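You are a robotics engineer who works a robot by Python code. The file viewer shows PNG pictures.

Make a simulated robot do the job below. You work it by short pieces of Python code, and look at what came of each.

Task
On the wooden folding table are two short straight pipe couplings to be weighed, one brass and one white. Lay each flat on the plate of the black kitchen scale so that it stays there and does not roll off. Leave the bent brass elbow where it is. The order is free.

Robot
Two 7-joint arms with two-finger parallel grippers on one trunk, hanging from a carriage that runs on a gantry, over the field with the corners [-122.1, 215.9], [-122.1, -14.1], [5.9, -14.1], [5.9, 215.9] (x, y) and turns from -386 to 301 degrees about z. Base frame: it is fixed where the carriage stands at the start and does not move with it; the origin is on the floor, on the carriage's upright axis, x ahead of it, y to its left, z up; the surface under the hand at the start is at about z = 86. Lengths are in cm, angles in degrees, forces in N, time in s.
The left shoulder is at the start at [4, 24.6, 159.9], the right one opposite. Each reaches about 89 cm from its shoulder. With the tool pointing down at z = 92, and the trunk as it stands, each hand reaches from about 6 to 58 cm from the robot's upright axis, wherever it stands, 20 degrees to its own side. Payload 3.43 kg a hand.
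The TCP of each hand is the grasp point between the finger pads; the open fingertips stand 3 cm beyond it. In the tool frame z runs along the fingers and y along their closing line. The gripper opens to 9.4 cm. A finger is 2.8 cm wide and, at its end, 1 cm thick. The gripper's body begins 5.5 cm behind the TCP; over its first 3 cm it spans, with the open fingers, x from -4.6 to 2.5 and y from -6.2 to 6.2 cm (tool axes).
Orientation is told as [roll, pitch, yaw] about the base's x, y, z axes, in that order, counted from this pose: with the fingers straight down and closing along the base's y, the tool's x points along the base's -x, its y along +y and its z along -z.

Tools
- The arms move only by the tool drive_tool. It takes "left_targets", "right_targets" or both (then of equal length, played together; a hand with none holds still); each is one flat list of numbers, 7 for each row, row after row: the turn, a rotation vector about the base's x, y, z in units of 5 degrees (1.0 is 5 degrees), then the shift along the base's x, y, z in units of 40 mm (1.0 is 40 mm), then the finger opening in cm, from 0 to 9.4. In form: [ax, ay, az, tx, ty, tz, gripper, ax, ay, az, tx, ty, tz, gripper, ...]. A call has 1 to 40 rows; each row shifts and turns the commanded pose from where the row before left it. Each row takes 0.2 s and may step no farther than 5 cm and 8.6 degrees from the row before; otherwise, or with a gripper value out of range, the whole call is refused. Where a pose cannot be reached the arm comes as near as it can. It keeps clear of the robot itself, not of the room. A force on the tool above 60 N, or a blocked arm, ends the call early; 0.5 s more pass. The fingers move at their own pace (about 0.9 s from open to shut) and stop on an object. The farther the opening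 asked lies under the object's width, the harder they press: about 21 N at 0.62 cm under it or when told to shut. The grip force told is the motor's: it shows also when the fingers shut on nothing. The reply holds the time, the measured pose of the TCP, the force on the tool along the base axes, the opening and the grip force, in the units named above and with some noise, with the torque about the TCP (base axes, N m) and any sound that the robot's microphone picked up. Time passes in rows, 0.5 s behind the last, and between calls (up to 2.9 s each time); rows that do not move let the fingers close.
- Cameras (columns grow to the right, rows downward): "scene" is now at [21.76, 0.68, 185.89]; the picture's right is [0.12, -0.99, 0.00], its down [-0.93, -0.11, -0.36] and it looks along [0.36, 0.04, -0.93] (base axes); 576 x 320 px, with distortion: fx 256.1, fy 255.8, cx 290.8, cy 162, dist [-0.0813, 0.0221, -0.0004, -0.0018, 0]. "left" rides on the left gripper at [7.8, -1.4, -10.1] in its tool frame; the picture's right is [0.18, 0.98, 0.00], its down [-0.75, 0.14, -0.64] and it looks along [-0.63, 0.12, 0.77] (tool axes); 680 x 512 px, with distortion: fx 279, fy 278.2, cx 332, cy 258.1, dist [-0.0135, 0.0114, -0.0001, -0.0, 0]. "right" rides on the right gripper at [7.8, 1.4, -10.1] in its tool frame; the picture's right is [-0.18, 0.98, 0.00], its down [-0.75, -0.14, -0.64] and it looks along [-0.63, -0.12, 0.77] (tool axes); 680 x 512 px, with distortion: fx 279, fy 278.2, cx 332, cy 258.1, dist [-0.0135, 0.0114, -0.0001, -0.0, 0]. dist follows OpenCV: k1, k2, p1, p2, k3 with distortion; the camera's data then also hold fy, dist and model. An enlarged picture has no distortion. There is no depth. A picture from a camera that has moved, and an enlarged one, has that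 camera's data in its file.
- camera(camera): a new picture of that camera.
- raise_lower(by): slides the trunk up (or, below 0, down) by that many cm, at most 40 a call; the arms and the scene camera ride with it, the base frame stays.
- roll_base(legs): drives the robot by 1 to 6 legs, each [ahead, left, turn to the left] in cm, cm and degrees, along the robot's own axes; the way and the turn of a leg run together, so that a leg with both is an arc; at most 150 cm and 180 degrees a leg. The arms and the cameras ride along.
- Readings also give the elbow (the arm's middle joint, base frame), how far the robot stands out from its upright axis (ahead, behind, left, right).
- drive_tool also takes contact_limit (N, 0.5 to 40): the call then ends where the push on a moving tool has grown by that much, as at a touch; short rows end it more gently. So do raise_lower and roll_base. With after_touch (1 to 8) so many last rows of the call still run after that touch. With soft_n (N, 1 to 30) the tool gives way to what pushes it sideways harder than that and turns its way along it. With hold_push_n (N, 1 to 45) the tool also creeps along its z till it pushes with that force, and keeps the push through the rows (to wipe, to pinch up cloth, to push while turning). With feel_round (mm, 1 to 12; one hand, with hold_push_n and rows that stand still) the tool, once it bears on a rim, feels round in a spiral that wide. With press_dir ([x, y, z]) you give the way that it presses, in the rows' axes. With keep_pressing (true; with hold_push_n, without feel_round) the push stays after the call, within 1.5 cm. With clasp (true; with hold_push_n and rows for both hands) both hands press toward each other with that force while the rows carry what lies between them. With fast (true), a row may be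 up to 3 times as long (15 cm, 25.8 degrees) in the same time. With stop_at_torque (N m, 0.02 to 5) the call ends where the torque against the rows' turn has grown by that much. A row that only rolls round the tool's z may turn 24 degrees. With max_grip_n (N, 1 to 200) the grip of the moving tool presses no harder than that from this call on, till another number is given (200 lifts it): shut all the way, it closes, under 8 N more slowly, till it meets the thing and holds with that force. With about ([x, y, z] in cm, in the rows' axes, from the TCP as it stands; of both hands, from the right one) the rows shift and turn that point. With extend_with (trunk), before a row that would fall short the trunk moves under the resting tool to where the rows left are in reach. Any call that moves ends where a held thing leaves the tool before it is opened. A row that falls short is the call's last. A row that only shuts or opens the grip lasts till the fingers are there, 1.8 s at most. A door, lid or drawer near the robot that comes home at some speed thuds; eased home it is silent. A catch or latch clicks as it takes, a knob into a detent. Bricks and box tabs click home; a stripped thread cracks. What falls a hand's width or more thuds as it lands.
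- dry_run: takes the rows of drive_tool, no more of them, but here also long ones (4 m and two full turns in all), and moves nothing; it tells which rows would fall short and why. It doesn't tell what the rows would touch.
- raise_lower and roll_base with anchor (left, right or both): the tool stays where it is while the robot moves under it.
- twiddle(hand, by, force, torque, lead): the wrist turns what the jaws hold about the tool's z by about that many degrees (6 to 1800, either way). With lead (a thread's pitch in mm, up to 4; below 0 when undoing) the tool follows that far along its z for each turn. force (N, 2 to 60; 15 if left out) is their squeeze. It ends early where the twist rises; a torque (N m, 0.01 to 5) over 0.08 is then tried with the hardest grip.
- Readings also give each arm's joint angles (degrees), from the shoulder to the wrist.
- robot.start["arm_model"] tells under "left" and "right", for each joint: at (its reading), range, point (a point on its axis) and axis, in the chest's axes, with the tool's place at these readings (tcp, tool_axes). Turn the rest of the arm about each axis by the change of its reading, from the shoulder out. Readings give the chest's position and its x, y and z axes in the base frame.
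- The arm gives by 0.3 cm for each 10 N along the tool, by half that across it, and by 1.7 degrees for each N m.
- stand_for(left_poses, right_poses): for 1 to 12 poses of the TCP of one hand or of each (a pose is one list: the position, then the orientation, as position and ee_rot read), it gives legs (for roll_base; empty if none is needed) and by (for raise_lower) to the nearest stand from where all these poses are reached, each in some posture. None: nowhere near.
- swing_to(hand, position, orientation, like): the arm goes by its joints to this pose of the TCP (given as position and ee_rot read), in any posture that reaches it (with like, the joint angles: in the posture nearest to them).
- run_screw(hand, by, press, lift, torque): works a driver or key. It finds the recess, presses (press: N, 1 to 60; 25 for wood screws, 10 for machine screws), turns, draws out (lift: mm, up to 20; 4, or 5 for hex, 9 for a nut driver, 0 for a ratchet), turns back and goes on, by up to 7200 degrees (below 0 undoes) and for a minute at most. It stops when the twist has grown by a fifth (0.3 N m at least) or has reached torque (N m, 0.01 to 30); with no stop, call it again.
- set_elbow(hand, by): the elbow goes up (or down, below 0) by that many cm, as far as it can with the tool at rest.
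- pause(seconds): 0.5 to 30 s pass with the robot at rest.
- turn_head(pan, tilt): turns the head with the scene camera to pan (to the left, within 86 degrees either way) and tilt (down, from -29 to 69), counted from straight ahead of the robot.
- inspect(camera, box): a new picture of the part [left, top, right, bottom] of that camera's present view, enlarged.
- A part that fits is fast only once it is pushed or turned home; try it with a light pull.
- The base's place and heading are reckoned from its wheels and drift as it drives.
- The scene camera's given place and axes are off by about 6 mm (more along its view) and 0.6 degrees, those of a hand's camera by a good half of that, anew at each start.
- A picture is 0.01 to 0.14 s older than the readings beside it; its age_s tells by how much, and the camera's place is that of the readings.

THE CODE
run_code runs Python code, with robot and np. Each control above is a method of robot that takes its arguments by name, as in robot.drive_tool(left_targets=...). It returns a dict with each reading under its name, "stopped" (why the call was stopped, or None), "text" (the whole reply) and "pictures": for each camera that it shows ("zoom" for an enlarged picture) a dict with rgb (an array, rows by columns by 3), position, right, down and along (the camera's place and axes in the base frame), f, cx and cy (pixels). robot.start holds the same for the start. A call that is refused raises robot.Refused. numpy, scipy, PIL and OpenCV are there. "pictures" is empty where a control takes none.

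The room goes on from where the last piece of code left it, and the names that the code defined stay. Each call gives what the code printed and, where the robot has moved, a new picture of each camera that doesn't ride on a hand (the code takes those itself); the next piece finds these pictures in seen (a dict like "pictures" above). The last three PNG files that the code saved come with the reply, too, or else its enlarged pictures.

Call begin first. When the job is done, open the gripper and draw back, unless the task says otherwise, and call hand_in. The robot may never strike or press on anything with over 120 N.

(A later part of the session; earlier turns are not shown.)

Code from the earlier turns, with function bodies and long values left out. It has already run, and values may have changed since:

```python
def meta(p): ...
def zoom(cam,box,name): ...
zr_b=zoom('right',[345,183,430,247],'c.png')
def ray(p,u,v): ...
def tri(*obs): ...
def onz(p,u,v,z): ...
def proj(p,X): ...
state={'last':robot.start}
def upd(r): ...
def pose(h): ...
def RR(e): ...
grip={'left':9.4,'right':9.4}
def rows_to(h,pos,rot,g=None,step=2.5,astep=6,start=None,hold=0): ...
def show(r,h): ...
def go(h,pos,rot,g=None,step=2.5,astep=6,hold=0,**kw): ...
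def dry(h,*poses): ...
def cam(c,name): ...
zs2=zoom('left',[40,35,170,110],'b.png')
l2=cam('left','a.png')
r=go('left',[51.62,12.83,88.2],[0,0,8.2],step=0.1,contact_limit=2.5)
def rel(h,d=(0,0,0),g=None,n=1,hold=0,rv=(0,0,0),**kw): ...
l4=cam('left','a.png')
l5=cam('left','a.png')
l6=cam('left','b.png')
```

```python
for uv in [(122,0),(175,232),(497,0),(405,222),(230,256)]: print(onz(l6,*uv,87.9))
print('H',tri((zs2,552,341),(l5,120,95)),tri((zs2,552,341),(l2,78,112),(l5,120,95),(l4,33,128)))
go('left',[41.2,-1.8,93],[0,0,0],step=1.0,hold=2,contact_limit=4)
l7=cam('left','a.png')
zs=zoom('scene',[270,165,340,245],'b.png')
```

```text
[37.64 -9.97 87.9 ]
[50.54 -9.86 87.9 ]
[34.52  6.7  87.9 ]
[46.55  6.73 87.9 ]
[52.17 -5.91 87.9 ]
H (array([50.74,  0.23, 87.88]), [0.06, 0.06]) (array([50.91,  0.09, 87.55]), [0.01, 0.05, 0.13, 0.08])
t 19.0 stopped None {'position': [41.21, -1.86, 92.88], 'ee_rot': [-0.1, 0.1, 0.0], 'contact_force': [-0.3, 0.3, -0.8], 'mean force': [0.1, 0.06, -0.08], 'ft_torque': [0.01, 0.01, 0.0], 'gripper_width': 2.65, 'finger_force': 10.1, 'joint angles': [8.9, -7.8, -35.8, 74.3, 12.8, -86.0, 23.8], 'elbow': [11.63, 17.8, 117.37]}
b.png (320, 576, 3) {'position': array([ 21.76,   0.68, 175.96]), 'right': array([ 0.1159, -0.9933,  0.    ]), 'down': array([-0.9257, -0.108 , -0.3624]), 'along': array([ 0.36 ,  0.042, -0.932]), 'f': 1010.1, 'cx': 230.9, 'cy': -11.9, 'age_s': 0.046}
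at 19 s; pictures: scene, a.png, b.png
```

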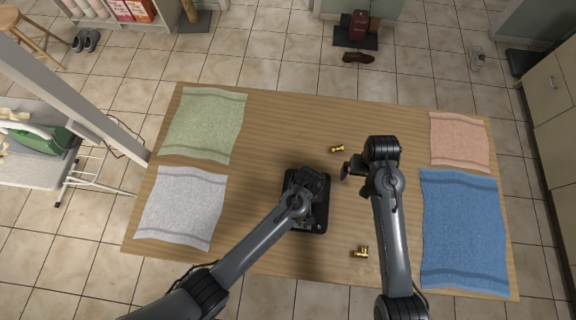

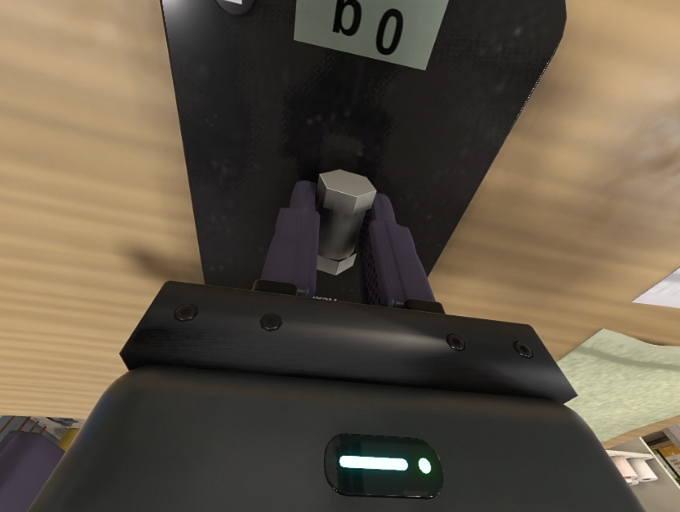

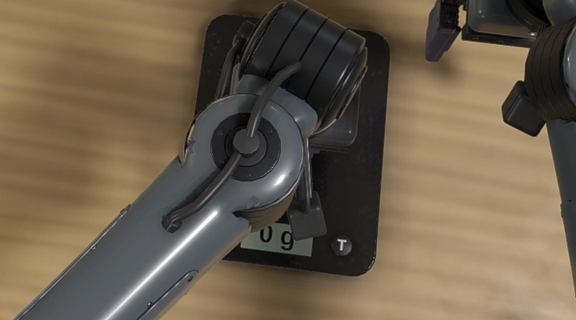

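```python
rel('left',(0,0.1,-1.0),n=4,hold=1,contact_limit=2)
r=rel('left',(0,0,-1.0),n=20,contact_limit=1.5)
r=upd(robot.pause(seconds=1)); show(r,'left')
l8=cam('left','a.png')
```

```text
t 20.2 stopped None {'position': [41.29, -1.67, 91.84], 'ee_rot': [-0.1, 0.1, -0.1], 'contact_force': [-0.5, 0.3, -1.2], 'ft_torque': [0.0, -0.02, 0.0], 'gripper_width': 2.65, 'finger_force': 10.6, 'joint angles': [9.0, -8.2, -35.4, 72.3, 12.5, -84.2, 23.7], 'elbow': [11.5, 18.26, 117.71]}
t 23.6 stopped stopped in row 15 (left hand): the force on the tool changed by as much as was asked; the commanded pose now lies on the row's line, as far along as the tool got {'position': [41.2, -1.65, 91.23], 'ee_rot': [-0.1, 0.1, -0.1], 'contact_force': [-1.1, -0.1, 1.3], 'ft_torque': [0.04, -0.01, 0.0], 'gripper_width': 2.65, 'finger_force': 10.0, 'joint angles': [9.0, -8.4, -35.1, 71.1, 12.3, -83.1, 23.6], 'elbow': [11.61, 17.99, 117.94]}
t 24.6 stopped None {'position': [41.21, -1.65, 91.23], 'ee_rot': [-0.1, 0.1, -0.1], 'contact_force': [-0.2, 0.1, 1.3], 'mean force': [-0.38, -0.04, 0.77], 'ft_torque': [0.0, 0.0, -0.02], 'gripper_width': 2.65, 'finger_force': 10.2, 'joint angles': [9.0, -8.4, -35.1, 71.1, 12.3, -83.1, 23.6], 'elbow': [11.61, 17.99, 117.94]}
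at 25 s; pictures: scene, a.png
```

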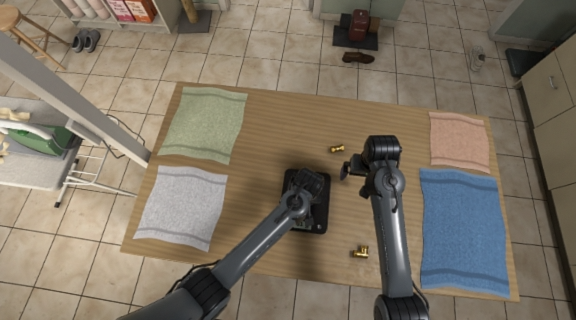

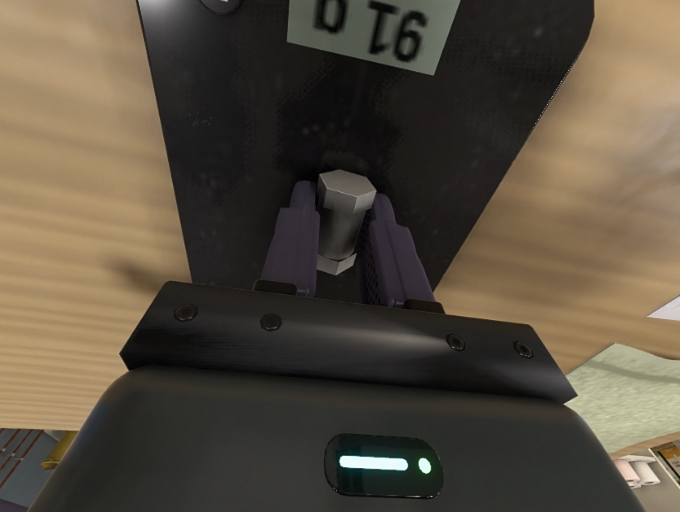

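```python
rel('left',g=3.1,hold=4)
za=zoom('left',[235,150,435,300],'a.png')
r=upd(robot.pause(seconds=3)); show(r,'left')
zb=zoom('left',[235,150,435,300],'b.png')
l9=cam('left','c.png')
```

```text
t 26.2 stopped None {'position': [41.21, -1.65, 91.23], 'ee_rot': [-0.1, 0.1, -0.1], 'contact_force': [-1.1, 0.8, 0.6], 'mean force': [-0.02, 0.01, 0.12], 'ft_torque': [0.01, 0.0, 0.03], 'gripper_width': 3.14, 'finger_force': 0.0, 'joint angles': [9.0, -8.4, -35.1, 71.1, 12.3, -83.1, 23.6], 'elbow': [11.61, 17.99, 117.94]}
a.png (513, 680, 3) {'position': array([ 33.36,  -3.12, 101.24]), 'right': array([-0.1823,  0.9832, -0.0014]), 'down': array([0.7552, 0.1409, 0.6403]), 'along': array([ 0.6297,  0.1158, -0.7682]), 'f': 946.0, 'cx': 329.6, 'cy': 369.4, 'age_s': 0.032}
t 29.2 stopped None {'position': [41.21, -1.65, 91.23], 'ee_rot': [-0.1, 0.1, -0.1], 'contact_force': [0.7, 0.1, 0.1], 'mean force': [-0.03, 0.02, 0.1], 'ft_torque': [-0.01, -0.01, 0.01], 'gripper_width': 3.14, 'finger_force': 0.2, 'joint angles': [9.0, -8.4, -35.1, 71.1, 12.3, -83.1, 23.6], 'elbow': [11.61, 17.99, 117.94]}
b.png (513, 680, 3) {'position': array([ 33.36,  -3.12, 101.24]), 'right': array([-0.1823,  0.9832, -0.0013]), 'down': array([0.7552, 0.1408, 0.6403]), 'along': array([ 0.6297,  0.1158, -0.7682]), 'f': 946.0, 'cx': 329.6, 'cy': 369.4, 'age_s': 0.029}
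at 29 s; pictures: scene, a.png, b.png, c.png
```

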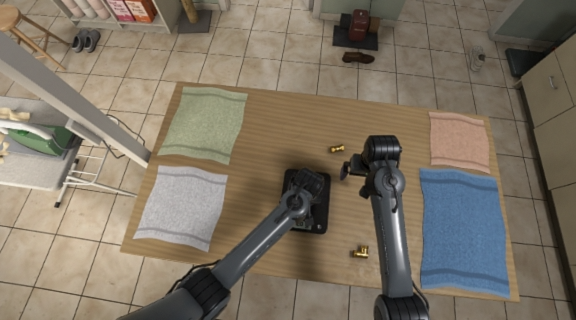

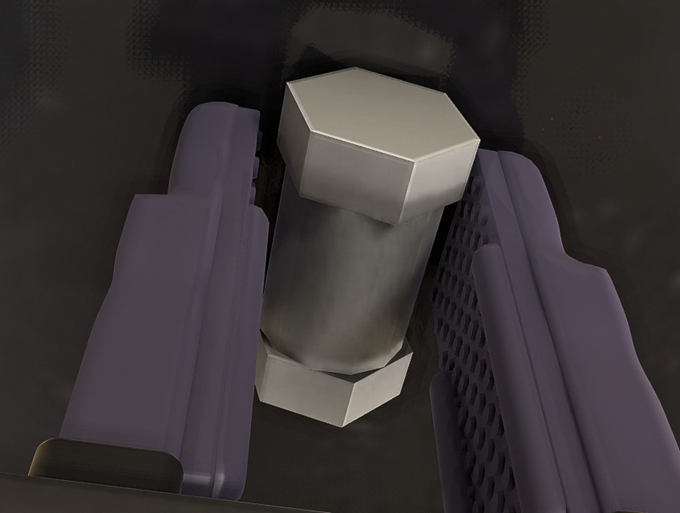

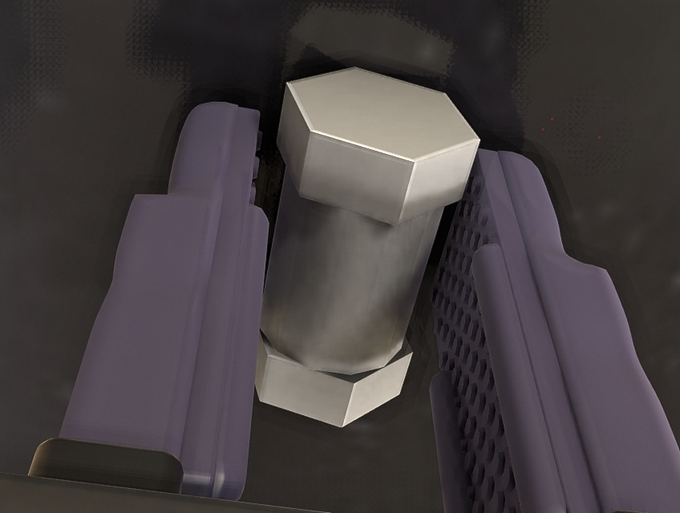

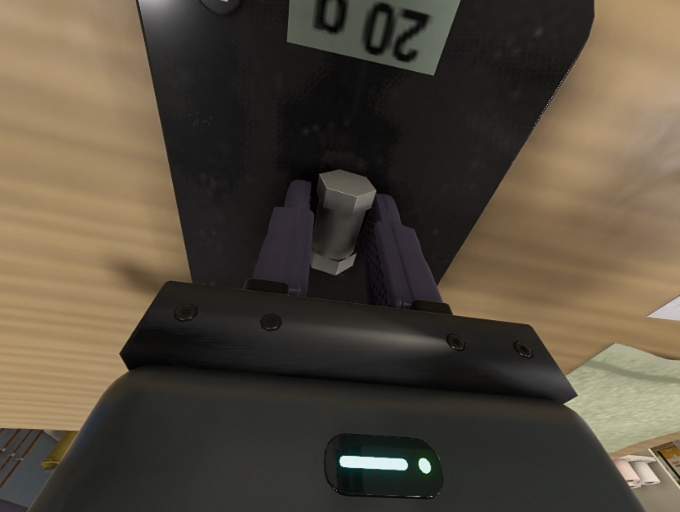

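```python
rel('left',g=5.0,hold=4)
r=upd(robot.pause(seconds=2))
za=zoom('left',[235,150,435,300],'a.png')
rel('left',(0,0,4),n=6,hold=1)
l10=cam('left','b.png')
```

```text
t 30.8 stopped None {'position': [41.21, -1.65, 91.23], 'ee_rot': [-0.1, 0.1, -0.1], 'contact_force': [-0.3, 0.0, 0.4], 'mean force': [-0.07, 0.06, -0.07], 'ft_torque': [0.02, 0.03, 0.01], 'gripper_width': 5.05, 'finger_force': 0.1, 'joint angles': [9.0, -8.4, -35.1, 71.1, 12.3, -83.1, 23.6], 'elbow': [11.61, 17.99, 117.94]}
a.png (513, 680, 3) {'position': array([ 33.36,  -3.12, 101.24]), 'right': array([-0.1823,  0.9832, -0.0013]), 'down': array([0.7552, 0.1408, 0.6403]), 'along': array([ 0.6297,  0.1158, -0.7682]), 'f': 946.0, 'cx': 329.6, 'cy': 369.4, 'age_s': 0.024}
t 34.3 stopped None {'position': [41.07, -1.77, 95.07], 'ee_rot': [-0.2, 0.1, -0.1], 'contact_force': [0.3, 0.1, 0.8], 'ft_torque': [-0.01, 0.03, -0.02], 'gripper_width': 5.05, 'finger_force': 0.1, 'joint angles': [8.7, -6.8, -36.8, 79.0, 13.4, -90.0, 23.9], 'elbow': [11.39, 18.87, 117.21]}
at 34 s; pictures: scene, a.png, b.png
```

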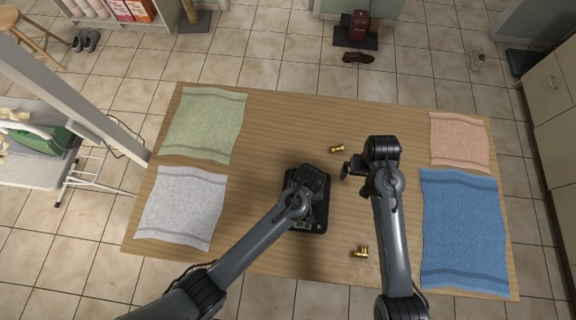

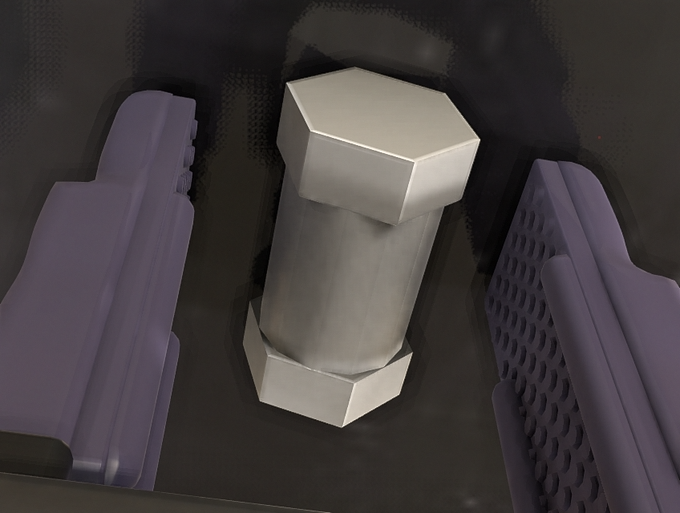

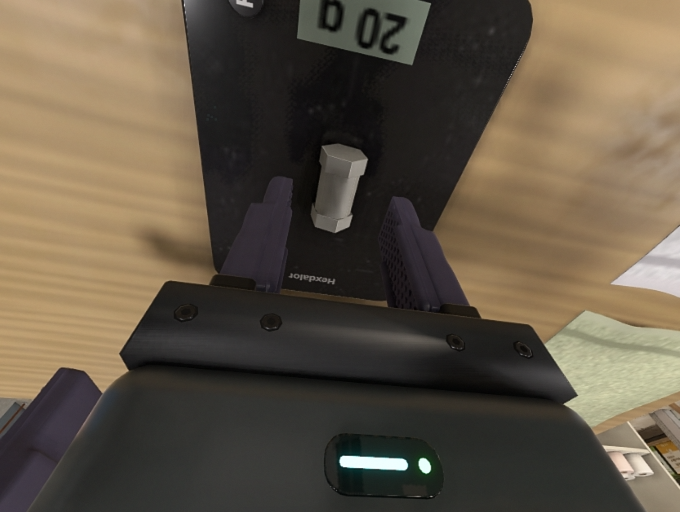

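```python
rel('left',(0,0,6),n=3)
dry('left',([48,24,112],[0,0,0]))
go('left',[48,24,112],[0,0,0],hold=1)
dry('right',([54,-17.5,113],[0,0,0]))
go('right',[54,-17.5,113],[0,0,0],hold=1)
r=upd(robot.raise_lower(by=-12)); print(r['text'])
dry('right',([62.7,-12.3,97],[0,0,-70]),([62.7,-12.3,89],[0,0,-70]),([62.7,-12.3,97],[0,0,-70]),([47.6,-1.7,97],[0,0,0]),([47.6,-1.7,91],[0,0,0]))
```

```text
t 35.4 stopped None {'position': [41.33, -1.78, 101.39], 'ee_rot': [-0.1, 0.1, -0.1], 'contact_force': [0.6, 0.1, 0.5], 'ft_torque': [0.02, 0.02, -0.02], 'gripper_width': 5.05, 'finger_force': 0.0, 'joint angles': [10.1, -5.3, -38.8, 88.3, 14.2, -99.7, 25.0], 'elbow': [12.37, 19.5, 117.46]}
left hand would fall short: row 4, 5, 6 (row 4: the arm would meet the robot's body; short by 1.2 cm and 0.0 degrees; another posture of the arm reaches the last pose; with extend_with the robot looks for a place from which the rows are in reach)
t 38.1 stopped None {'position': [45.35, 14.46, 107.64], 'ee_rot': [-0.2, 0.1, -0.1], 'contact_force': [0.0, -0.4, -0.2], 'ft_torque': [0.03, 0.01, 0.0], 'gripper_width': 5.05, 'finger_force': 0.0, 'joint angles': [7.1, -8.5, -4.5, 102.3, -21.3, -111.5, 25.4], 'elbow': [10.99, 19.42, 117.0]}
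right hand would fall short: row 2, 3 (row 2: the arm would meet the robot's body; short by 0.9 cm and 0.0 degrees; another posture of the arm reaches the last pose; with extend_with the robot looks for a place from which the rows are in reach)
t 40.0 stopped None {'position': [51.48, -17.54, 108.77], 'ee_rot': [0.1, -0.1, -0.1], 'contact_force': [-0.8, 0.6, 0.2], 'ft_torque': [0.02, 0.0, -0.02], 'gripper_width': 9.42, 'finger_force': 0.0, 'joint angles': [18.2, -10.2, 5.5, 90.7, -32.6, -111.3, 28.7], 'elbow': [17.44, -18.69, 119.14]}
time: 42.0
left_position: [45.33, 14.38, 95.89]
left_ee_rot: [-0.1, 0.0, 0.0]
left_contact_force: [-0.1, -1.0, 0.5]
left_ft_torque: [0.02, 0.03, 0.0]
left_gripper_width: 5.05
left_finger_force: 0.2
left_joint angles: [7.0, -8.6, -4.5, 102.5, -21.7, -111.7, 25.7]
left_elbow: [10.93, 19.06, 105.33]
right_position: [51.58, -17.56, 96.82]
right_ee_rot: [0.1, -0.1, -0.1]
right_contact_force: [-0.1, -0.5, -0.1]
right_ft_torque: [0.01, 0.01, -0.03]
right_gripper_width: 9.42
right_finger_force: 0.2
right_joint angles: [18.4, -10.6, 6.3, 90.4, -34.8, -111.4, 30.1]
right_elbow: [17.52, -18.94, 107.32]
trunk travel left (down, up): [-53.3, 24.8]
robot x, y, heading: [0.36, 0.16, 0.2]
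stands out: [56.9, 9.4, 31.1, 31.3]
chest position: [0.05, 0.03, 138.02]
chest axes: [[1.0, 0.0, 0.0001], [0.0, 1.0, 0.0], [-0.0001, 0.0, 1.0]]
head pan, tilt: [6.7, 68.8]
right hand would fall short: row 20 (row 20: the arm would meet the robot's body; short by 1.8 cm and 7.0 degrees; another posture of the arm reaches the last pose; with extend_with the robot looks for a place from which the rows are in reach)
at 42 s; pictures: scene
```

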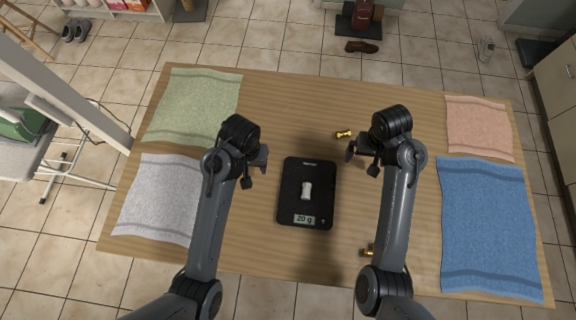

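```python
def dry(h,*poses):
    st=pose(h); rows=[]
    for p,e in poses:
        rows+=rows_to(h,p,e,start=st,step=5,astep=8.5); st=(np.array(p,float),np.array(e,float))
    t=robot.dry_run(**{h+'_targets':rows})['text']; print(t); return 'every row is in reach' in t
if dry('left',([52,25,96],[0,0,0])): go('left',[52,25,96],[0,0,0],hold=1)
if dry('right',([62.7,-12.3,96],[0,0,-70])):
    go('right',[62.7,-12.3,96],[0,0,-70],g=5.0,hold=2)
    r1=cam('right','a.png'); c=proj(r1,[62.7,-12.3,87.3]); print(c)
    zr1=zoom('right',[int(c[0]-60),int(c[1]-45),int(c[0]+60),int(c[1]+45)],'b.png')
```

```text
left hand would fall short: row 1, 2, 3 (row 1: the arm would meet the robot's body; short by 4.0 cm and 0.0 degrees; another posture of the arm reaches the last pose; with extend_with the robot looks for a place from which the rows are in reach)
every row is in reach
t 45.2 stopped None {'position': [62.77, -12.29, 95.92], 'ee_rot': [-0.2, 0.1, -69.8], 'contact_force': [0.0, 1.0, 0.8], 'mean force': [0.06, -0.22, -0.23], 'ft_torque': [0.0, 0.0, 0.03], 'gripper_width': 5.02, 'finger_force': 0.0, 'joint angles': [38.5, -7.5, -9.4, 57.7, 1.1, -97.1, 80.7], 'elbow': [27.12, -19.93, 113.81]}
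[333.39358317 175.85457289]
b.png (513, 680, 3) {'position': array([ 61.33,  -4.39, 105.92]), 'right': array([ 0.9858,  0.1681, -0.0041]), 'down': array([ 0.1317, -0.7568,  0.6402]), 'along': array([ 0.1045, -0.6316, -0.7682]), 'f': 1576.5, 'cx': 334.1, 'cy': 728.4, 'age_s': 0.034}
at 45 s; pictures: scene, a.png, b.png
```

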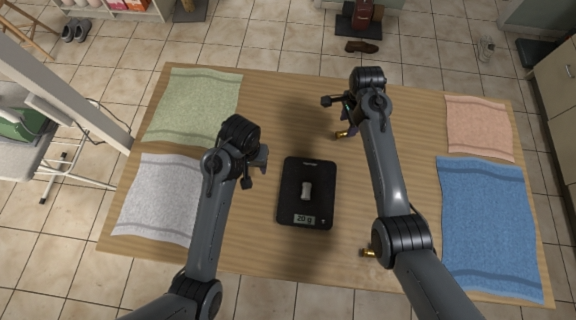

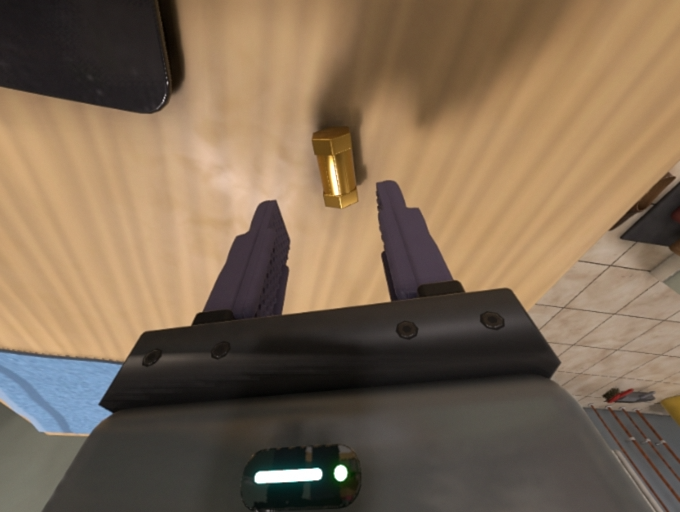

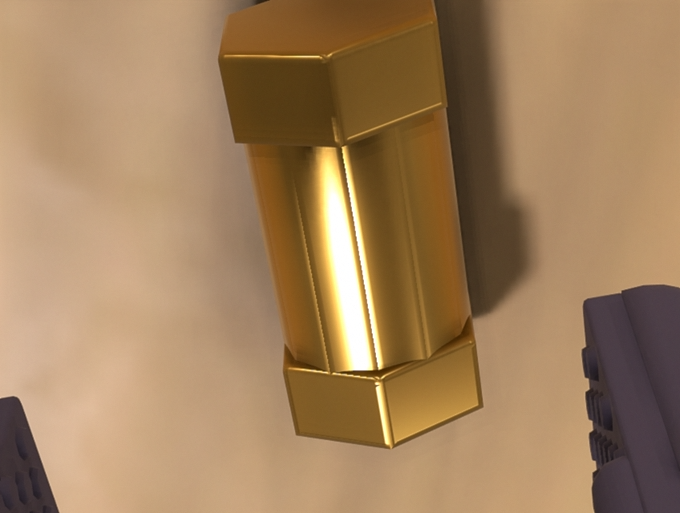

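```python
print(tri((zr1,327,56),(zr_b,467,249)),tri((zr1,391,447),(zr_b,221,360)))
print(tri((zr1,220,56),(zr_b,437,179)),tri((zr1,297,435),(zr_b,191,295)))
for z in (88.4,88.7):
    A=onz(zr1,327,56,z);B=onz(zr1,391,447,z);print(A,B,(A+B)/2,np.degrees(np.arctan2(*(B-A)[1::-1])),np.linalg.norm(B-A))
for uv in [(220,56),(437,20),(297,435),(483,406)]: print(onz(zr1,*uv,87.95))
```

```text
(array([62.18, -9.81, 88.16]), [0.17, 0.17]) (array([ 63.75, -14.34,  88.17]), [0.1, 0.1])
(array([ 61.02, -10.19,  87.59]), [0.17, 0.17]) (array([ 62.59, -14.71,  87.62]), [0.13, 0.13])
[62.07 -9.6  88.4 ] [ 63.64 -14.13  88.4 ] [ 62.855 -11.865  88.4  ] -70.88479024620946 4.7943508423977494
[62.06 -9.51 88.7 ] [ 63.6  -13.96  88.7 ] [ 62.83  -11.735  88.7  ] -70.91093033506544 4.708938309215784
[60.93 -9.93 87.95]
[63.2  -9.16 87.95]
[ 62.48 -14.41  87.95]
[ 64.74 -13.6   87.95]
at 45 s; pictures: none, as the robot has not moved
```

```python
go('right',[62.85,-11.85,91.5],[0,0,-70.9],step=1.0,hold=2,contact_limit=4)
zr2=zoom('right',[235,130,435,280],'a.png')
```

```text
t 47.5 stopped None {'position': [62.74, -11.89, 91.53], 'ee_rot': [0.1, 0.1, -71.1], 'contact_force': [-0.6, -0.1, 0.7], 'mean force': [-0.17, -0.09, -0.33], 'ft_torque': [-0.01, 0.01, -0.01], 'gripper_width': 5.02, 'finger_force': 0.0, 'joint angles': [39.1, -8.0, -9.6, 49.7, 2.3, -89.4, 81.3], 'elbow': [27.66, -19.31, 113.77]}
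a.png (513, 680, 3) {'position': array([ 61.66,  -3.92, 101.41]), 'right': array([9.895e-01, 1.448e-01, 8.000e-04]), 'down': array([ 0.1106, -0.7593,  0.6412]), 'along': array([ 0.0934, -0.6344, -0.7673]), 'f': 945.7, 'cx': 329.8, 'cy': 437.6, 'age_s': 0.048}
at 48 s; pictures: scene, a.png
```

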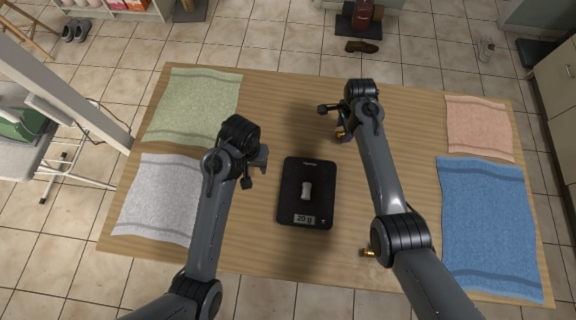

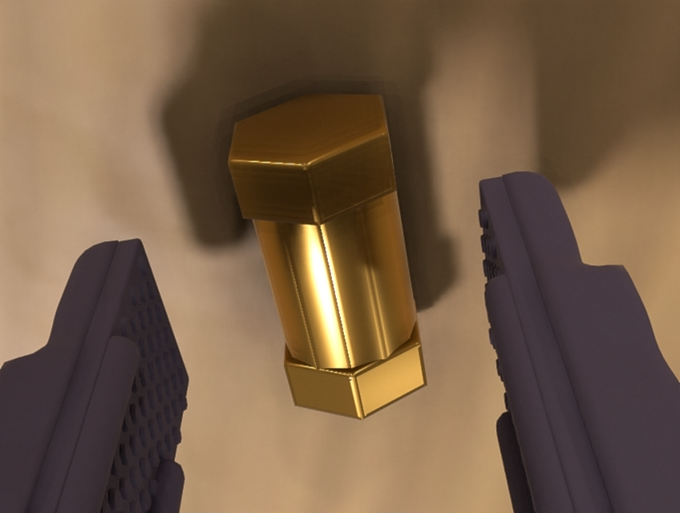

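```python
p,e=pose('right'); Rm=RR(e)
def loc(X): return Rm.inv().apply(np.array(X)-p).round(2)
print('tips',loc(onz(zr2,140,239,p[2]-3)),loc(onz(zr2,480,180,p[2]-3)))
print(tri((zr1,327,56),(zr2,306,165)),tri((zr1,391,447),(zr2,361,418)))
for z in (88.4,88.7):
    print(z,loc(onz(zr2,306,165,z)),loc(onz(zr2,361,418,z)))
```

```text
tips [-1.67 -2.51 -3.  ] [-1.68  2.61 -3.01]
(array([62.1 , -9.51, 88.71]), [0.05, 0.05]) (array([ 63.66, -14.05,  88.54]), [0.04, 0.04])
88.4 [-2.3   0.17 -3.13] [ 2.46  0.19 -3.13]
88.7 [-2.43  0.2  -2.83] [ 2.23  0.23 -2.83]
at 48 s; pictures: none, as the robot has not moved
```

```python
go('right',[62.86,-11.85,89.4],[0,0,-71],step=0.3,hold=2,contact_limit=3)
za=zoom('right',[235,150,435,300],'a.png')
rel('right',g=3.2,hold=1)
rel('right',g=0,hold=4,max_grip_n=12)
zb=zoom('right',[235,150,435,300],'b.png')
```

```text
t 49.7 stopped None {'position': [62.76, -11.85, 89.38], 'ee_rot': [0.1, 0.1, -71.1], 'contact_force': [-0.3, 0.4, 0.4], 'mean force': [0.11, 0.21, 0.16], 'ft_torque': [0.02, 0.0, 0.01], 'gripper_width': 5.02, 'finger_force': 0.1, 'joint angles': [39.9, -8.3, -9.3, 44.9, 2.4, -85.4, 81.1], 'elbow': [27.98, -19.17, 114.15]}
a.png (513, 680, 3) {'position': array([61.57, -3.89, 99.45]), 'right': array([0.9894, 0.1453, 0.0027]), 'down': array([ 0.1099, -0.7599,  0.6406]), 'along': array([ 0.0951, -0.6335, -0.7679]), 'f': 946.0, 'cx': 329.6, 'cy': 369.4, 'age_s': 0.045}
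t 50.9 stopped None {'position': [62.76, -11.85, 89.38], 'ee_rot': [0.1, 0.1, -71.1], 'contact_force': [-0.7, 0.1, 0.3], 'mean force': [-0.4, -0.13, -0.06], 'ft_torque': [-0.02, 0.04, -0.01], 'gripper_width': 3.21, 'finger_force': 0.0, 'joint angles': [39.9, -8.3, -9.3, 44.9, 2.4, -85.4, 81.1], 'elbow': [27.98, -19.17, 114.15]}
t 52.5 stopped None {'position': [62.77, -11.85, 89.38], 'ee_rot': [0.1, 0.1, -71.1], 'contact_force': [0.0, -0.3, -0.1], 'mean force': [-0.27, 0.1, 0.55], 'ft_torque': [-0.02, -0.02, -0.02], 'gripper_width': 2.72, 'finger_force': 11.9, 'joint angles': [40.0, -8.3, -9.3, 44.8, 2.4, -85.4, 81.1], 'elbow': [27.8, -19.19, 114.02]}
b.png (513, 680, 3) {'position': array([61.58, -3.89, 99.44]), 'right': array([0.9893, 0.1453, 0.0025]), 'down': array([ 0.1101, -0.7599,  0.6406]), 'along': array([ 0.095 , -0.6335, -0.7679]), 'f': 946.0, 'cx': 329.6, 'cy': 369.4, 'age_s': 0.041}
at 53 s; pictures: scene, a.png, b.png
```

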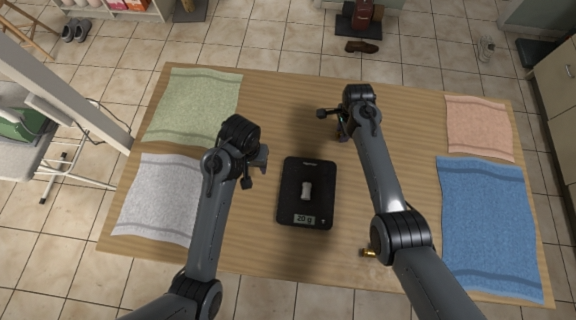

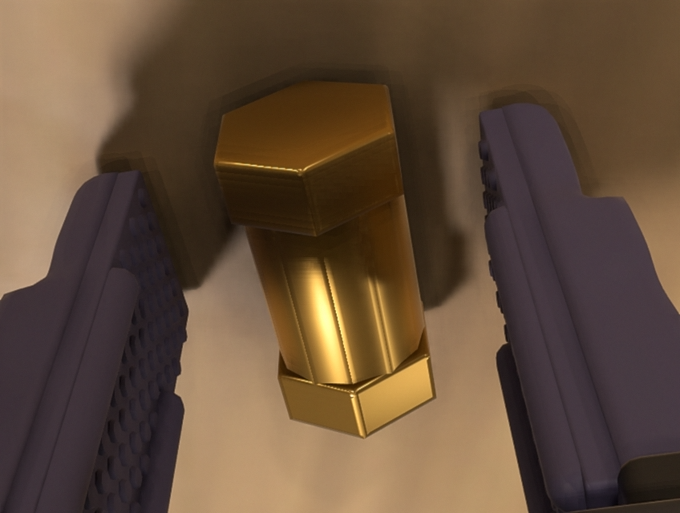

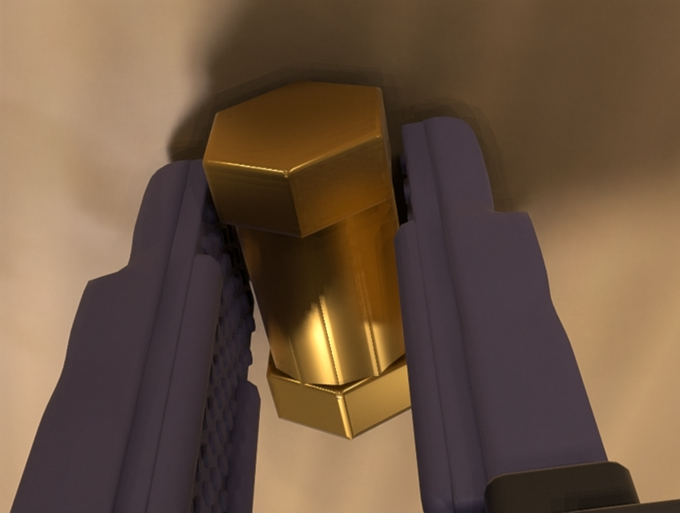

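```python
rel('right',(0,0,2),n=3,hold=1)
za=zoom('right',[235,150,435,300],'a.png')
r=upd(robot.raise_lower(by=7)); show(r,'right'); show(r,'left'); print(r['chest position'])
okL=dry('left',([46,16,99],[0,0,0]),([48,26,99],[0,0,0]))
okR=dry('right',([47.8,-1.7,96],[0,0,0]),([47.8,-1.7,91],[0,0,0]))
```

```text
t 53.4 stopped None {'position': [62.86, -11.76, 91.41], 'ee_rot': [0.1, 0.1, -71.0], 'contact_force': [0.3, -0.1, -1.4], 'ft_torque': [0.01, 0.01, 0.0], 'gripper_width': 2.72, 'finger_force': 11.6, 'joint angles': [39.1, -8.1, -9.7, 49.5, 2.8, -89.2, 80.9], 'elbow': [27.5, -19.44, 113.75]}
a.png (513, 680, 3) {'position': array([ 61.74,  -3.92, 101.46]), 'right': array([0.9896, 0.144 , 0.0033]), 'down': array([ 0.1086, -0.7607,  0.64  ]), 'along': array([ 0.0946, -0.633 , -0.7684]), 'f': 946.0, 'cx': 329.6, 'cy': 369.4, 'age_s': 0.04}
t 54.8 stopped None {'position': [62.86, -11.7, 98.43], 'ee_rot': [0.1, 0.1, -71.1], 'contact_force': [0.4, -0.4, -1.7], 'ft_torque': [-0.02, 0.02, -0.01], 'gripper_width': 2.72, 'finger_force': 11.7, 'joint angles': [39.3, -7.9, -9.4, 49.2, -0.5, -89.1, 83.8], 'elbow': [27.6, -19.4, 121.13]}
t 54.8 stopped None {'position': [45.24, 14.48, 102.64], 'ee_rot': [-0.1, 0.1, -0.1], 'contact_force': [0.1, 0.7, -0.3], 'ft_torque': [-0.02, -0.04, -0.02], 'gripper_width': 5.05, 'finger_force': 0.0, 'joint angles': [7.0, -8.6, -4.4, 102.3, -21.9, -111.5, 25.9], 'elbow': [11.23, 19.61, 112.27]}
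[-0.01, -0.09, 144.98]
left hand would fall short: row 4 (row 4: the arm would meet the robot's body; short by 3.1 cm and 0.0 degrees; another posture of the arm reaches the last pose; with extend_with the robot looks for a place from which the rows are in reach)
every row is in reach
at 55 s; pictures: scene, a.png
```

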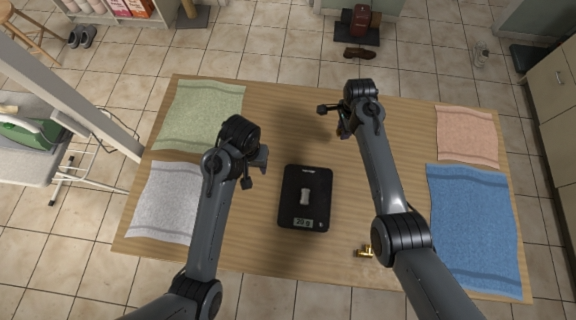

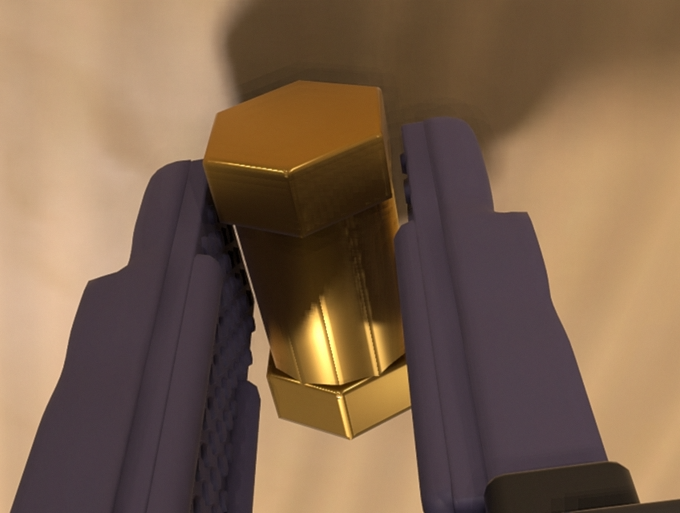

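```python
if dry('left',([46,16,99],[0,0,0]),([47.3,21,99],[0,0,0])):
    go('left',[46,16,99],[0,0,0]); go('left',[47.3,21,99],[0,0,0],hold=1)
if dry('right',([47.9,-1.7,96],[0,0,0])):
    go('right',[47.9,-1.7,96],[0,0,0],step=1.5,astep=5,hold=2)
r3=cam('right','a.png')
```

```text
every row is in reach
t 55.7 stopped None {'position': [46.1, 15.93, 99.06], 'ee_rot': [0.4, -0.2, 0.1], 'contact_force': [-0.4, -0.3, 0.9], 'ft_torque': [0.0, 0.03, 0.02], 'gripper_width': 5.05, 'finger_force': 0.0, 'joint angles': [6.8, -5.8, -3.9, 97.4, -22.1, -105.4, 25.9], 'elbow': [11.33, 21.06, 111.72]}
t 57.1 stopped None {'position': [47.29, 21.09, 98.93], 'ee_rot': [-0.2, 0.2, -0.1], 'contact_force': [0.6, -0.4, 0.2], 'ft_torque': [0.01, 0.0, 0.02], 'gripper_width': 5.05, 'finger_force': 0.0, 'joint angles': [8.4, -5.6, 4.0, 96.0, -22.7, -105.4, 18.8], 'elbow': [12.05, 21.88, 112.23]}
every row is in reach
t 58.3 stopped stopped in row 5 (right hand): the held thing left the tool; the commanded pose is now the measured one {'position': [60.0, -9.65, 98.13], 'ee_rot': [-0.2, 0.0, -56.3], 'contact_force': [0.8, -0.4, -0.6], 'ft_torque': [-0.06, 0.01, -0.02], 'gripper_width': 1.07, 'finger_force': 0.0, 'joint angles': [33.5, -8.0, -11.5, 57.8, -6.2, -92.4, 76.5], 'elbow': [25.13, -19.35, 118.83]}
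at 58 s; pictures: scene, a.png
```

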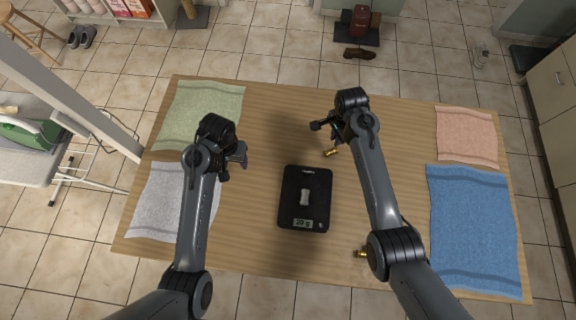

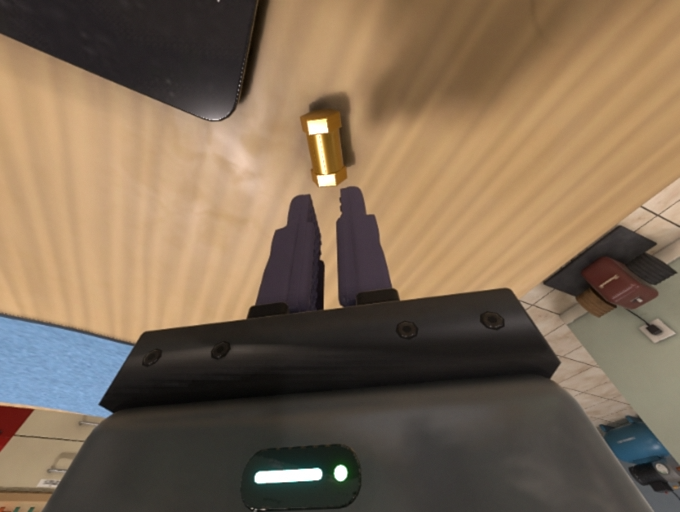

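```python
print(state['last']['text'])
za=zoom('right',[265,100,385,200],'a.png')
r=upd(robot.pause(seconds=2)); show(r,'right')
zb=zoom('right',[265,100,385,200],'b.png')
zs=zoom('scene',[260,130,390,270],'c.png')
```

```text
time: 58.3
left_position: [47.37, 20.9, 99.07]
left_ee_rot: [-0.2, 0.1, -0.1]
left_contact_force: [-0.3, -0.4, 0.0]
left_ft_torque: [-0.01, 0.02, 0.02]
left_gripper_width: 5.05
left_finger_force: 0.0
left_joint angles: [8.5, -5.6, 4.0, 96.0, -22.7, -105.4, 18.8]
left_elbow: [11.88, 21.61, 112.2]
right_position: [60.0, -9.65, 98.13]
right_ee_rot: [-0.2, 0.0, -56.3]
right_contact_force: [0.8, -0.4, -0.6]
right_ft_torque: [-0.06, 0.01, -0.02]
right_gripper_width: 1.07
right_finger_force: 0.0
right_joint angles: [33.5, -8.0, -11.5, 57.8, -6.2, -92.4, 76.5]
right_elbow: [25.13, -19.35, 118.83]
right joints allow a turn about the tool's z of: [160.0, -360.0]
trunk travel left (down, up): [-60.3, 17.8]
robot x, y, heading: [0.37, 0.16, 0.2]
stands out: [65.3, 9.4, 30.9, 31.1]
chest position: [0.07, -0.02, 145.13]
chest axes: [[1.0, -0.0001, 0.0005], [0.0001, 1.0, -0.0002], [-0.0005, 0.0002, 1.0]]
head pan, tilt: [6.7, 68.8]
stopped in row 5 (right hand): the held thing left the tool; the commanded pose is now the measured one
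a.png (513, 680, 3) {'position': array([ 56.6 ,  -2.36, 107.89]), 'right': array([ 0.9198,  0.3923, -0.0033]), 'down': array([ 0.3028, -0.7046,  0.6418]), 'along': array([ 0.2495, -0.5913, -0.7668]), 'f': 1421.0, 'cx': 375.7, 'cy': 810.2, 'age_s': 0.04}
t 60.5 stopped None {'position': [59.73, -9.63, 97.98], 'ee_rot': [-0.2, 0.1, -56.3], 'contact_force': [-0.1, 0.3, 0.4], 'mean force': [-0.01, 0.12, 0.07], 'ft_torque': [-0.02, 0.02, 0.01], 'gripper_width': 0.02, 'finger_force': 16.7, 'joint angles': [33.4, -8.0, -11.6, 57.8, -6.1, -92.3, 76.5], 'elbow': [25.13, -19.35, 118.83]}
b.png (513, 680, 3) {'position': array([ 56.8 ,  -2.28, 107.9 ]), 'right': array([ 0.9206,  0.3906, -0.0057]), 'down': array([ 0.3029, -0.7045,  0.6419]), 'along': array([ 0.2466, -0.5926, -0.7668]), 'f': 1421.0, 'cx': 375.7, 'cy': 810.2, 'age_s': 0.038}
c.png (320, 576, 3) {'position': array([ 21.76,   0.68, 171.  ]), 'right': array([ 0.1159, -0.9933,  0.    ]), 'down': array([-0.9258, -0.108 , -0.3624]), 'along': array([ 0.3599,  0.042 , -0.932 ]), 'f': 570.3, 'cx': 208.9, 'cy': 72.2, 'age_s': 0.033}
at 61 s; pictures: scene, a.png, b.png, c.png
```

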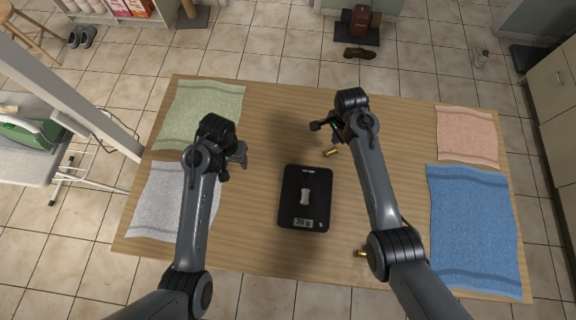

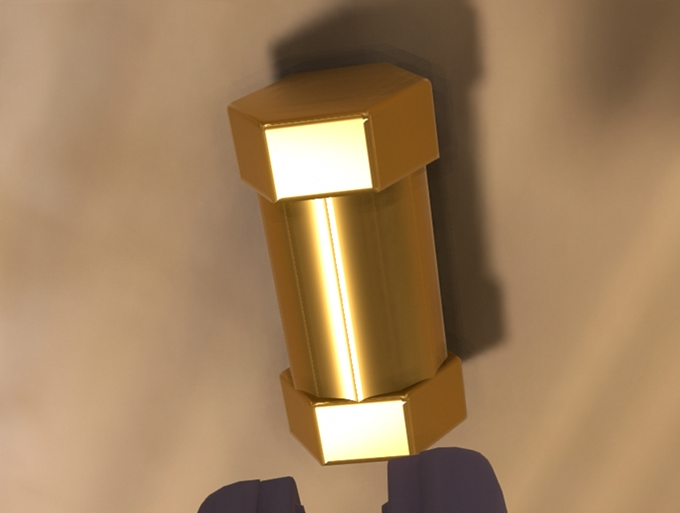

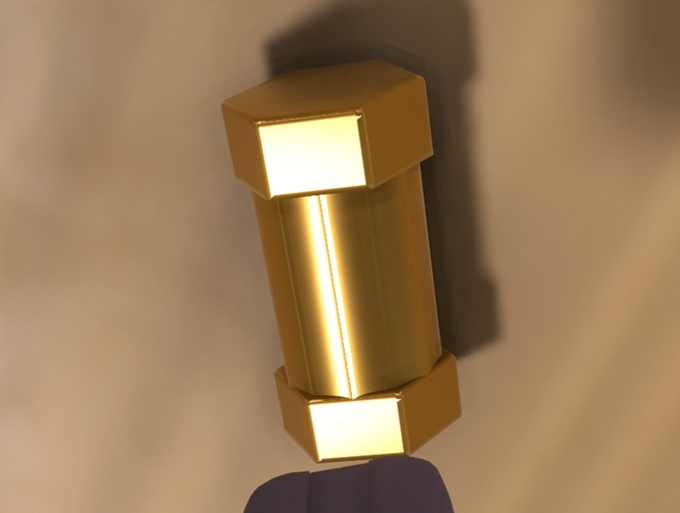

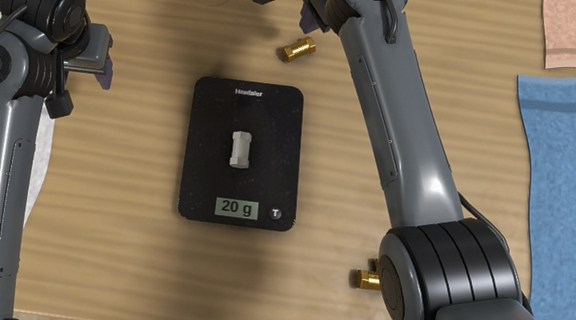

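```python
rel('right',g=5.0,hold=2,max_grip_n=200)
pts=[onz(zb,*uv,88.5) for uv in [(258,123),(360,111),(317,461),(405,454)]]
print(pts)
A=(pts[0]+pts[1])/2;B=(pts[2]+pts[3])/2
C=(A+B)/2; yaw=np.degrees(np.arctan2(*(B-A)[1::-1])); print(C,yaw,np.linalg.norm(B-A))
r=upd(robot.raise_lower(by=-4)); show(r,'right'); show(r,'left')
if dry('right',([C[0],C[1],91.5],[0,0,yaw]),([C[0],C[1],89],[0,0,yaw]),([C[0],C[1],93],[0,0,yaw]),([47.9,-1.7,93],[0,0,0]),([47.9,-1.7,91],[0,0,0])):
    go('right',[C[0],C[1],92],[0,0,yaw],step=1.0,hold=2,contact_limit=4)
zr2=zoom('right',[235,130,435,280],'a.png')
```

```text
t 62.0 stopped None {'position': [59.73, -9.63, 97.98], 'ee_rot': [-0.2, 0.1, -56.3], 'contact_force': [0.7, -1.6, 0.8], 'mean force': [-0.33, 0.09, 0.0], 'ft_torque': [0.0, 0.01, -0.03], 'gripper_width': 5.01, 'finger_force': 0.1, 'joint angles': [33.4, -8.0, -11.6, 57.8, -6.1, -92.3, 76.5], 'elbow': [25.13, -19.35, 118.83]}
[array([57.23, -7.4 , 88.5 ]), array([58.37, -6.76, 88.5 ]), array([ 59.62, -11.42,  88.5 ]), array([ 60.77, -10.81,  88.5 ])]
[58.9975 -9.0975 88.5   ] -59.30848013767828 4.692254255685642
t 63.0 stopped None {'position': [59.76, -9.63, 93.97], 'ee_rot': [-0.2, 0.1, -56.3], 'contact_force': [-0.1, 0.1, 0.7], 'ft_torque': [0.04, -0.03, 0.03], 'gripper_width': 5.01, 'finger_force': 0.2, 'joint angles': [33.4, -8.0, -11.6, 57.8, -6.3, -92.3, 76.7], 'elbow': [24.94, -18.98, 114.98]}
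t 63.0 stopped None {'position': [47.31, 21.01, 95.18], 'ee_rot': [-0.2, 0.2, -0.1], 'contact_force': [-0.4, -0.3, -0.2], 'ft_torque': [0.0, 0.04, 0.02], 'gripper_width': 5.05, 'finger_force': 0.0, 'joint angles': [8.4, -5.6, 4.1, 95.9, -23.0, -105.3, 19.0], 'elbow': [11.96, 21.54, 108.37]}
every row is in reach
t 64.5 stopped None {'position': [59.08, -9.16, 92.18], 'ee_rot': [-0.1, 0.0, -59.4], 'contact_force': [0.2, -0.9, 0.3], 'mean force': [0.29, -0.49, 0.19], 'ft_torque': [0.02, 0.02, 0.01], 'gripper_width': 5.01, 'finger_force': 0.0, 'joint angles': [32.2, -8.2, -12.8, 56.5, -4.2, -89.8, 78.8], 'elbow': [24.44, -19.13, 114.16]}
a.png (513, 680, 3) {'position': array([ 56.38,  -1.69, 102.07]), 'right': array([ 0.94  ,  0.341 , -0.0034]), 'down': array([ 0.2637, -0.7203,  0.6416]), 'along': array([ 0.2163, -0.6041, -0.767 ]), 'f': 945.7, 'cx': 329.8, 'cy': 437.6, 'age_s': 0.033}
at 64 s; pictures: scene, a.png
```

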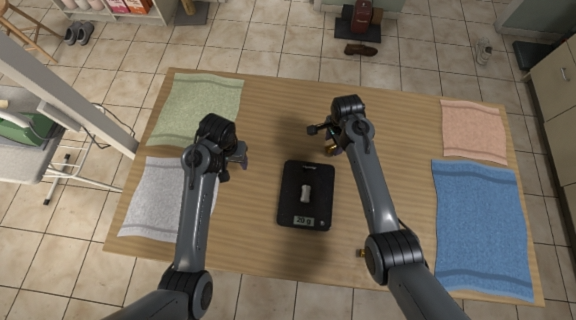

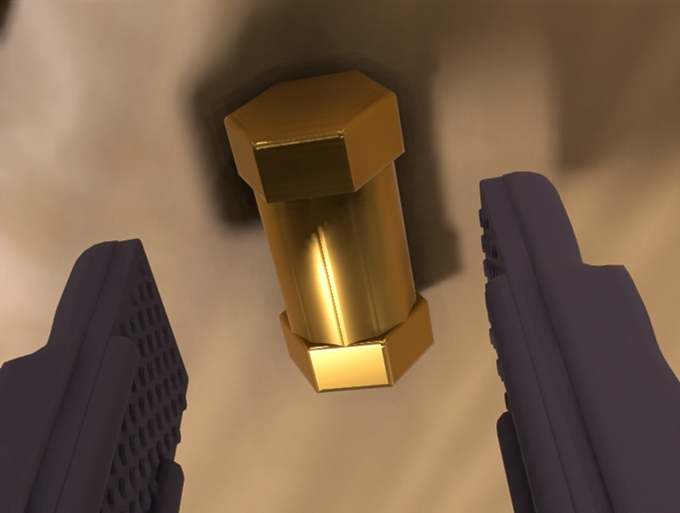

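```python
p,e=pose('right'); Rm=RR(e)
pts=[onz(zr2,*uv,88.5) for uv in [(254,144),(343,133),(318,390),(392,385)]]
A=(pts[0]+pts[1])/2;B=(pts[2]+pts[3])/2;C=(A+B)/2; yaw=np.degrees(np.arctan2(*(B-A)[1::-1]))
print(loc(A),loc(B),C,yaw)
go('right',[C[0],C[1],89.7],[0,0,yaw],step=0.5,hold=1,contact_limit=4)
r=rel('right',(0,0,-1.0),n=14,contact_limit=2.5)
za=zoom('right',[235,150,435,300],'a.png')
```

```text
[-2.41 -0.05 -3.68] [ 2.27 -0.   -3.68] [59.015  -9.1175 88.5   ] -58.75307058652298
t 65.9 stopped None {'position': [58.89, -9.02, 89.47], 'ee_rot': [0.3, -0.2, -58.9], 'contact_force': [0.1, 0.4, 0.4], 'ft_torque': [0.02, 0.0, 0.0], 'gripper_width': 5.01, 'finger_force': 0.1, 'joint angles': [32.6, -8.1, -13.3, 51.8, -3.9, -85.0, 78.3], 'elbow': [24.85, -19.12, 114.37]}
t 68.2 stopped stopped in row 9 (right hand): the force on the tool changed by as much as was asked; the commanded pose now lies on the row's line, as far along as the tool got {'position': [59.1, -9.07, 89.04], 'ee_rot': [0.2, -0.1, -58.9], 'contact_force': [-0.5, -0.4, -0.3], 'ft_torque': [-0.01, 0.05, -0.03], 'gripper_width': 5.01, 'finger_force': 0.0, 'joint angles': [33.0, -8.2, -13.3, 50.3, -3.7, -83.9, 78.2], 'elbow': [24.63, -18.86, 114.97]}
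a.png (513, 680, 3) {'position': array([56.14, -1.5 , 99.  ]), 'right': array([0.9369, 0.3495, 0.0037]), 'down': array([ 0.2653, -0.7182,  0.6433]), 'along': array([ 0.2276, -0.6018, -0.7656]), 'f': 946.0, 'cx': 329.6, 'cy': 369.4, 'age_s': 0.022}
at 68 s; pictures: scene, a.png
```

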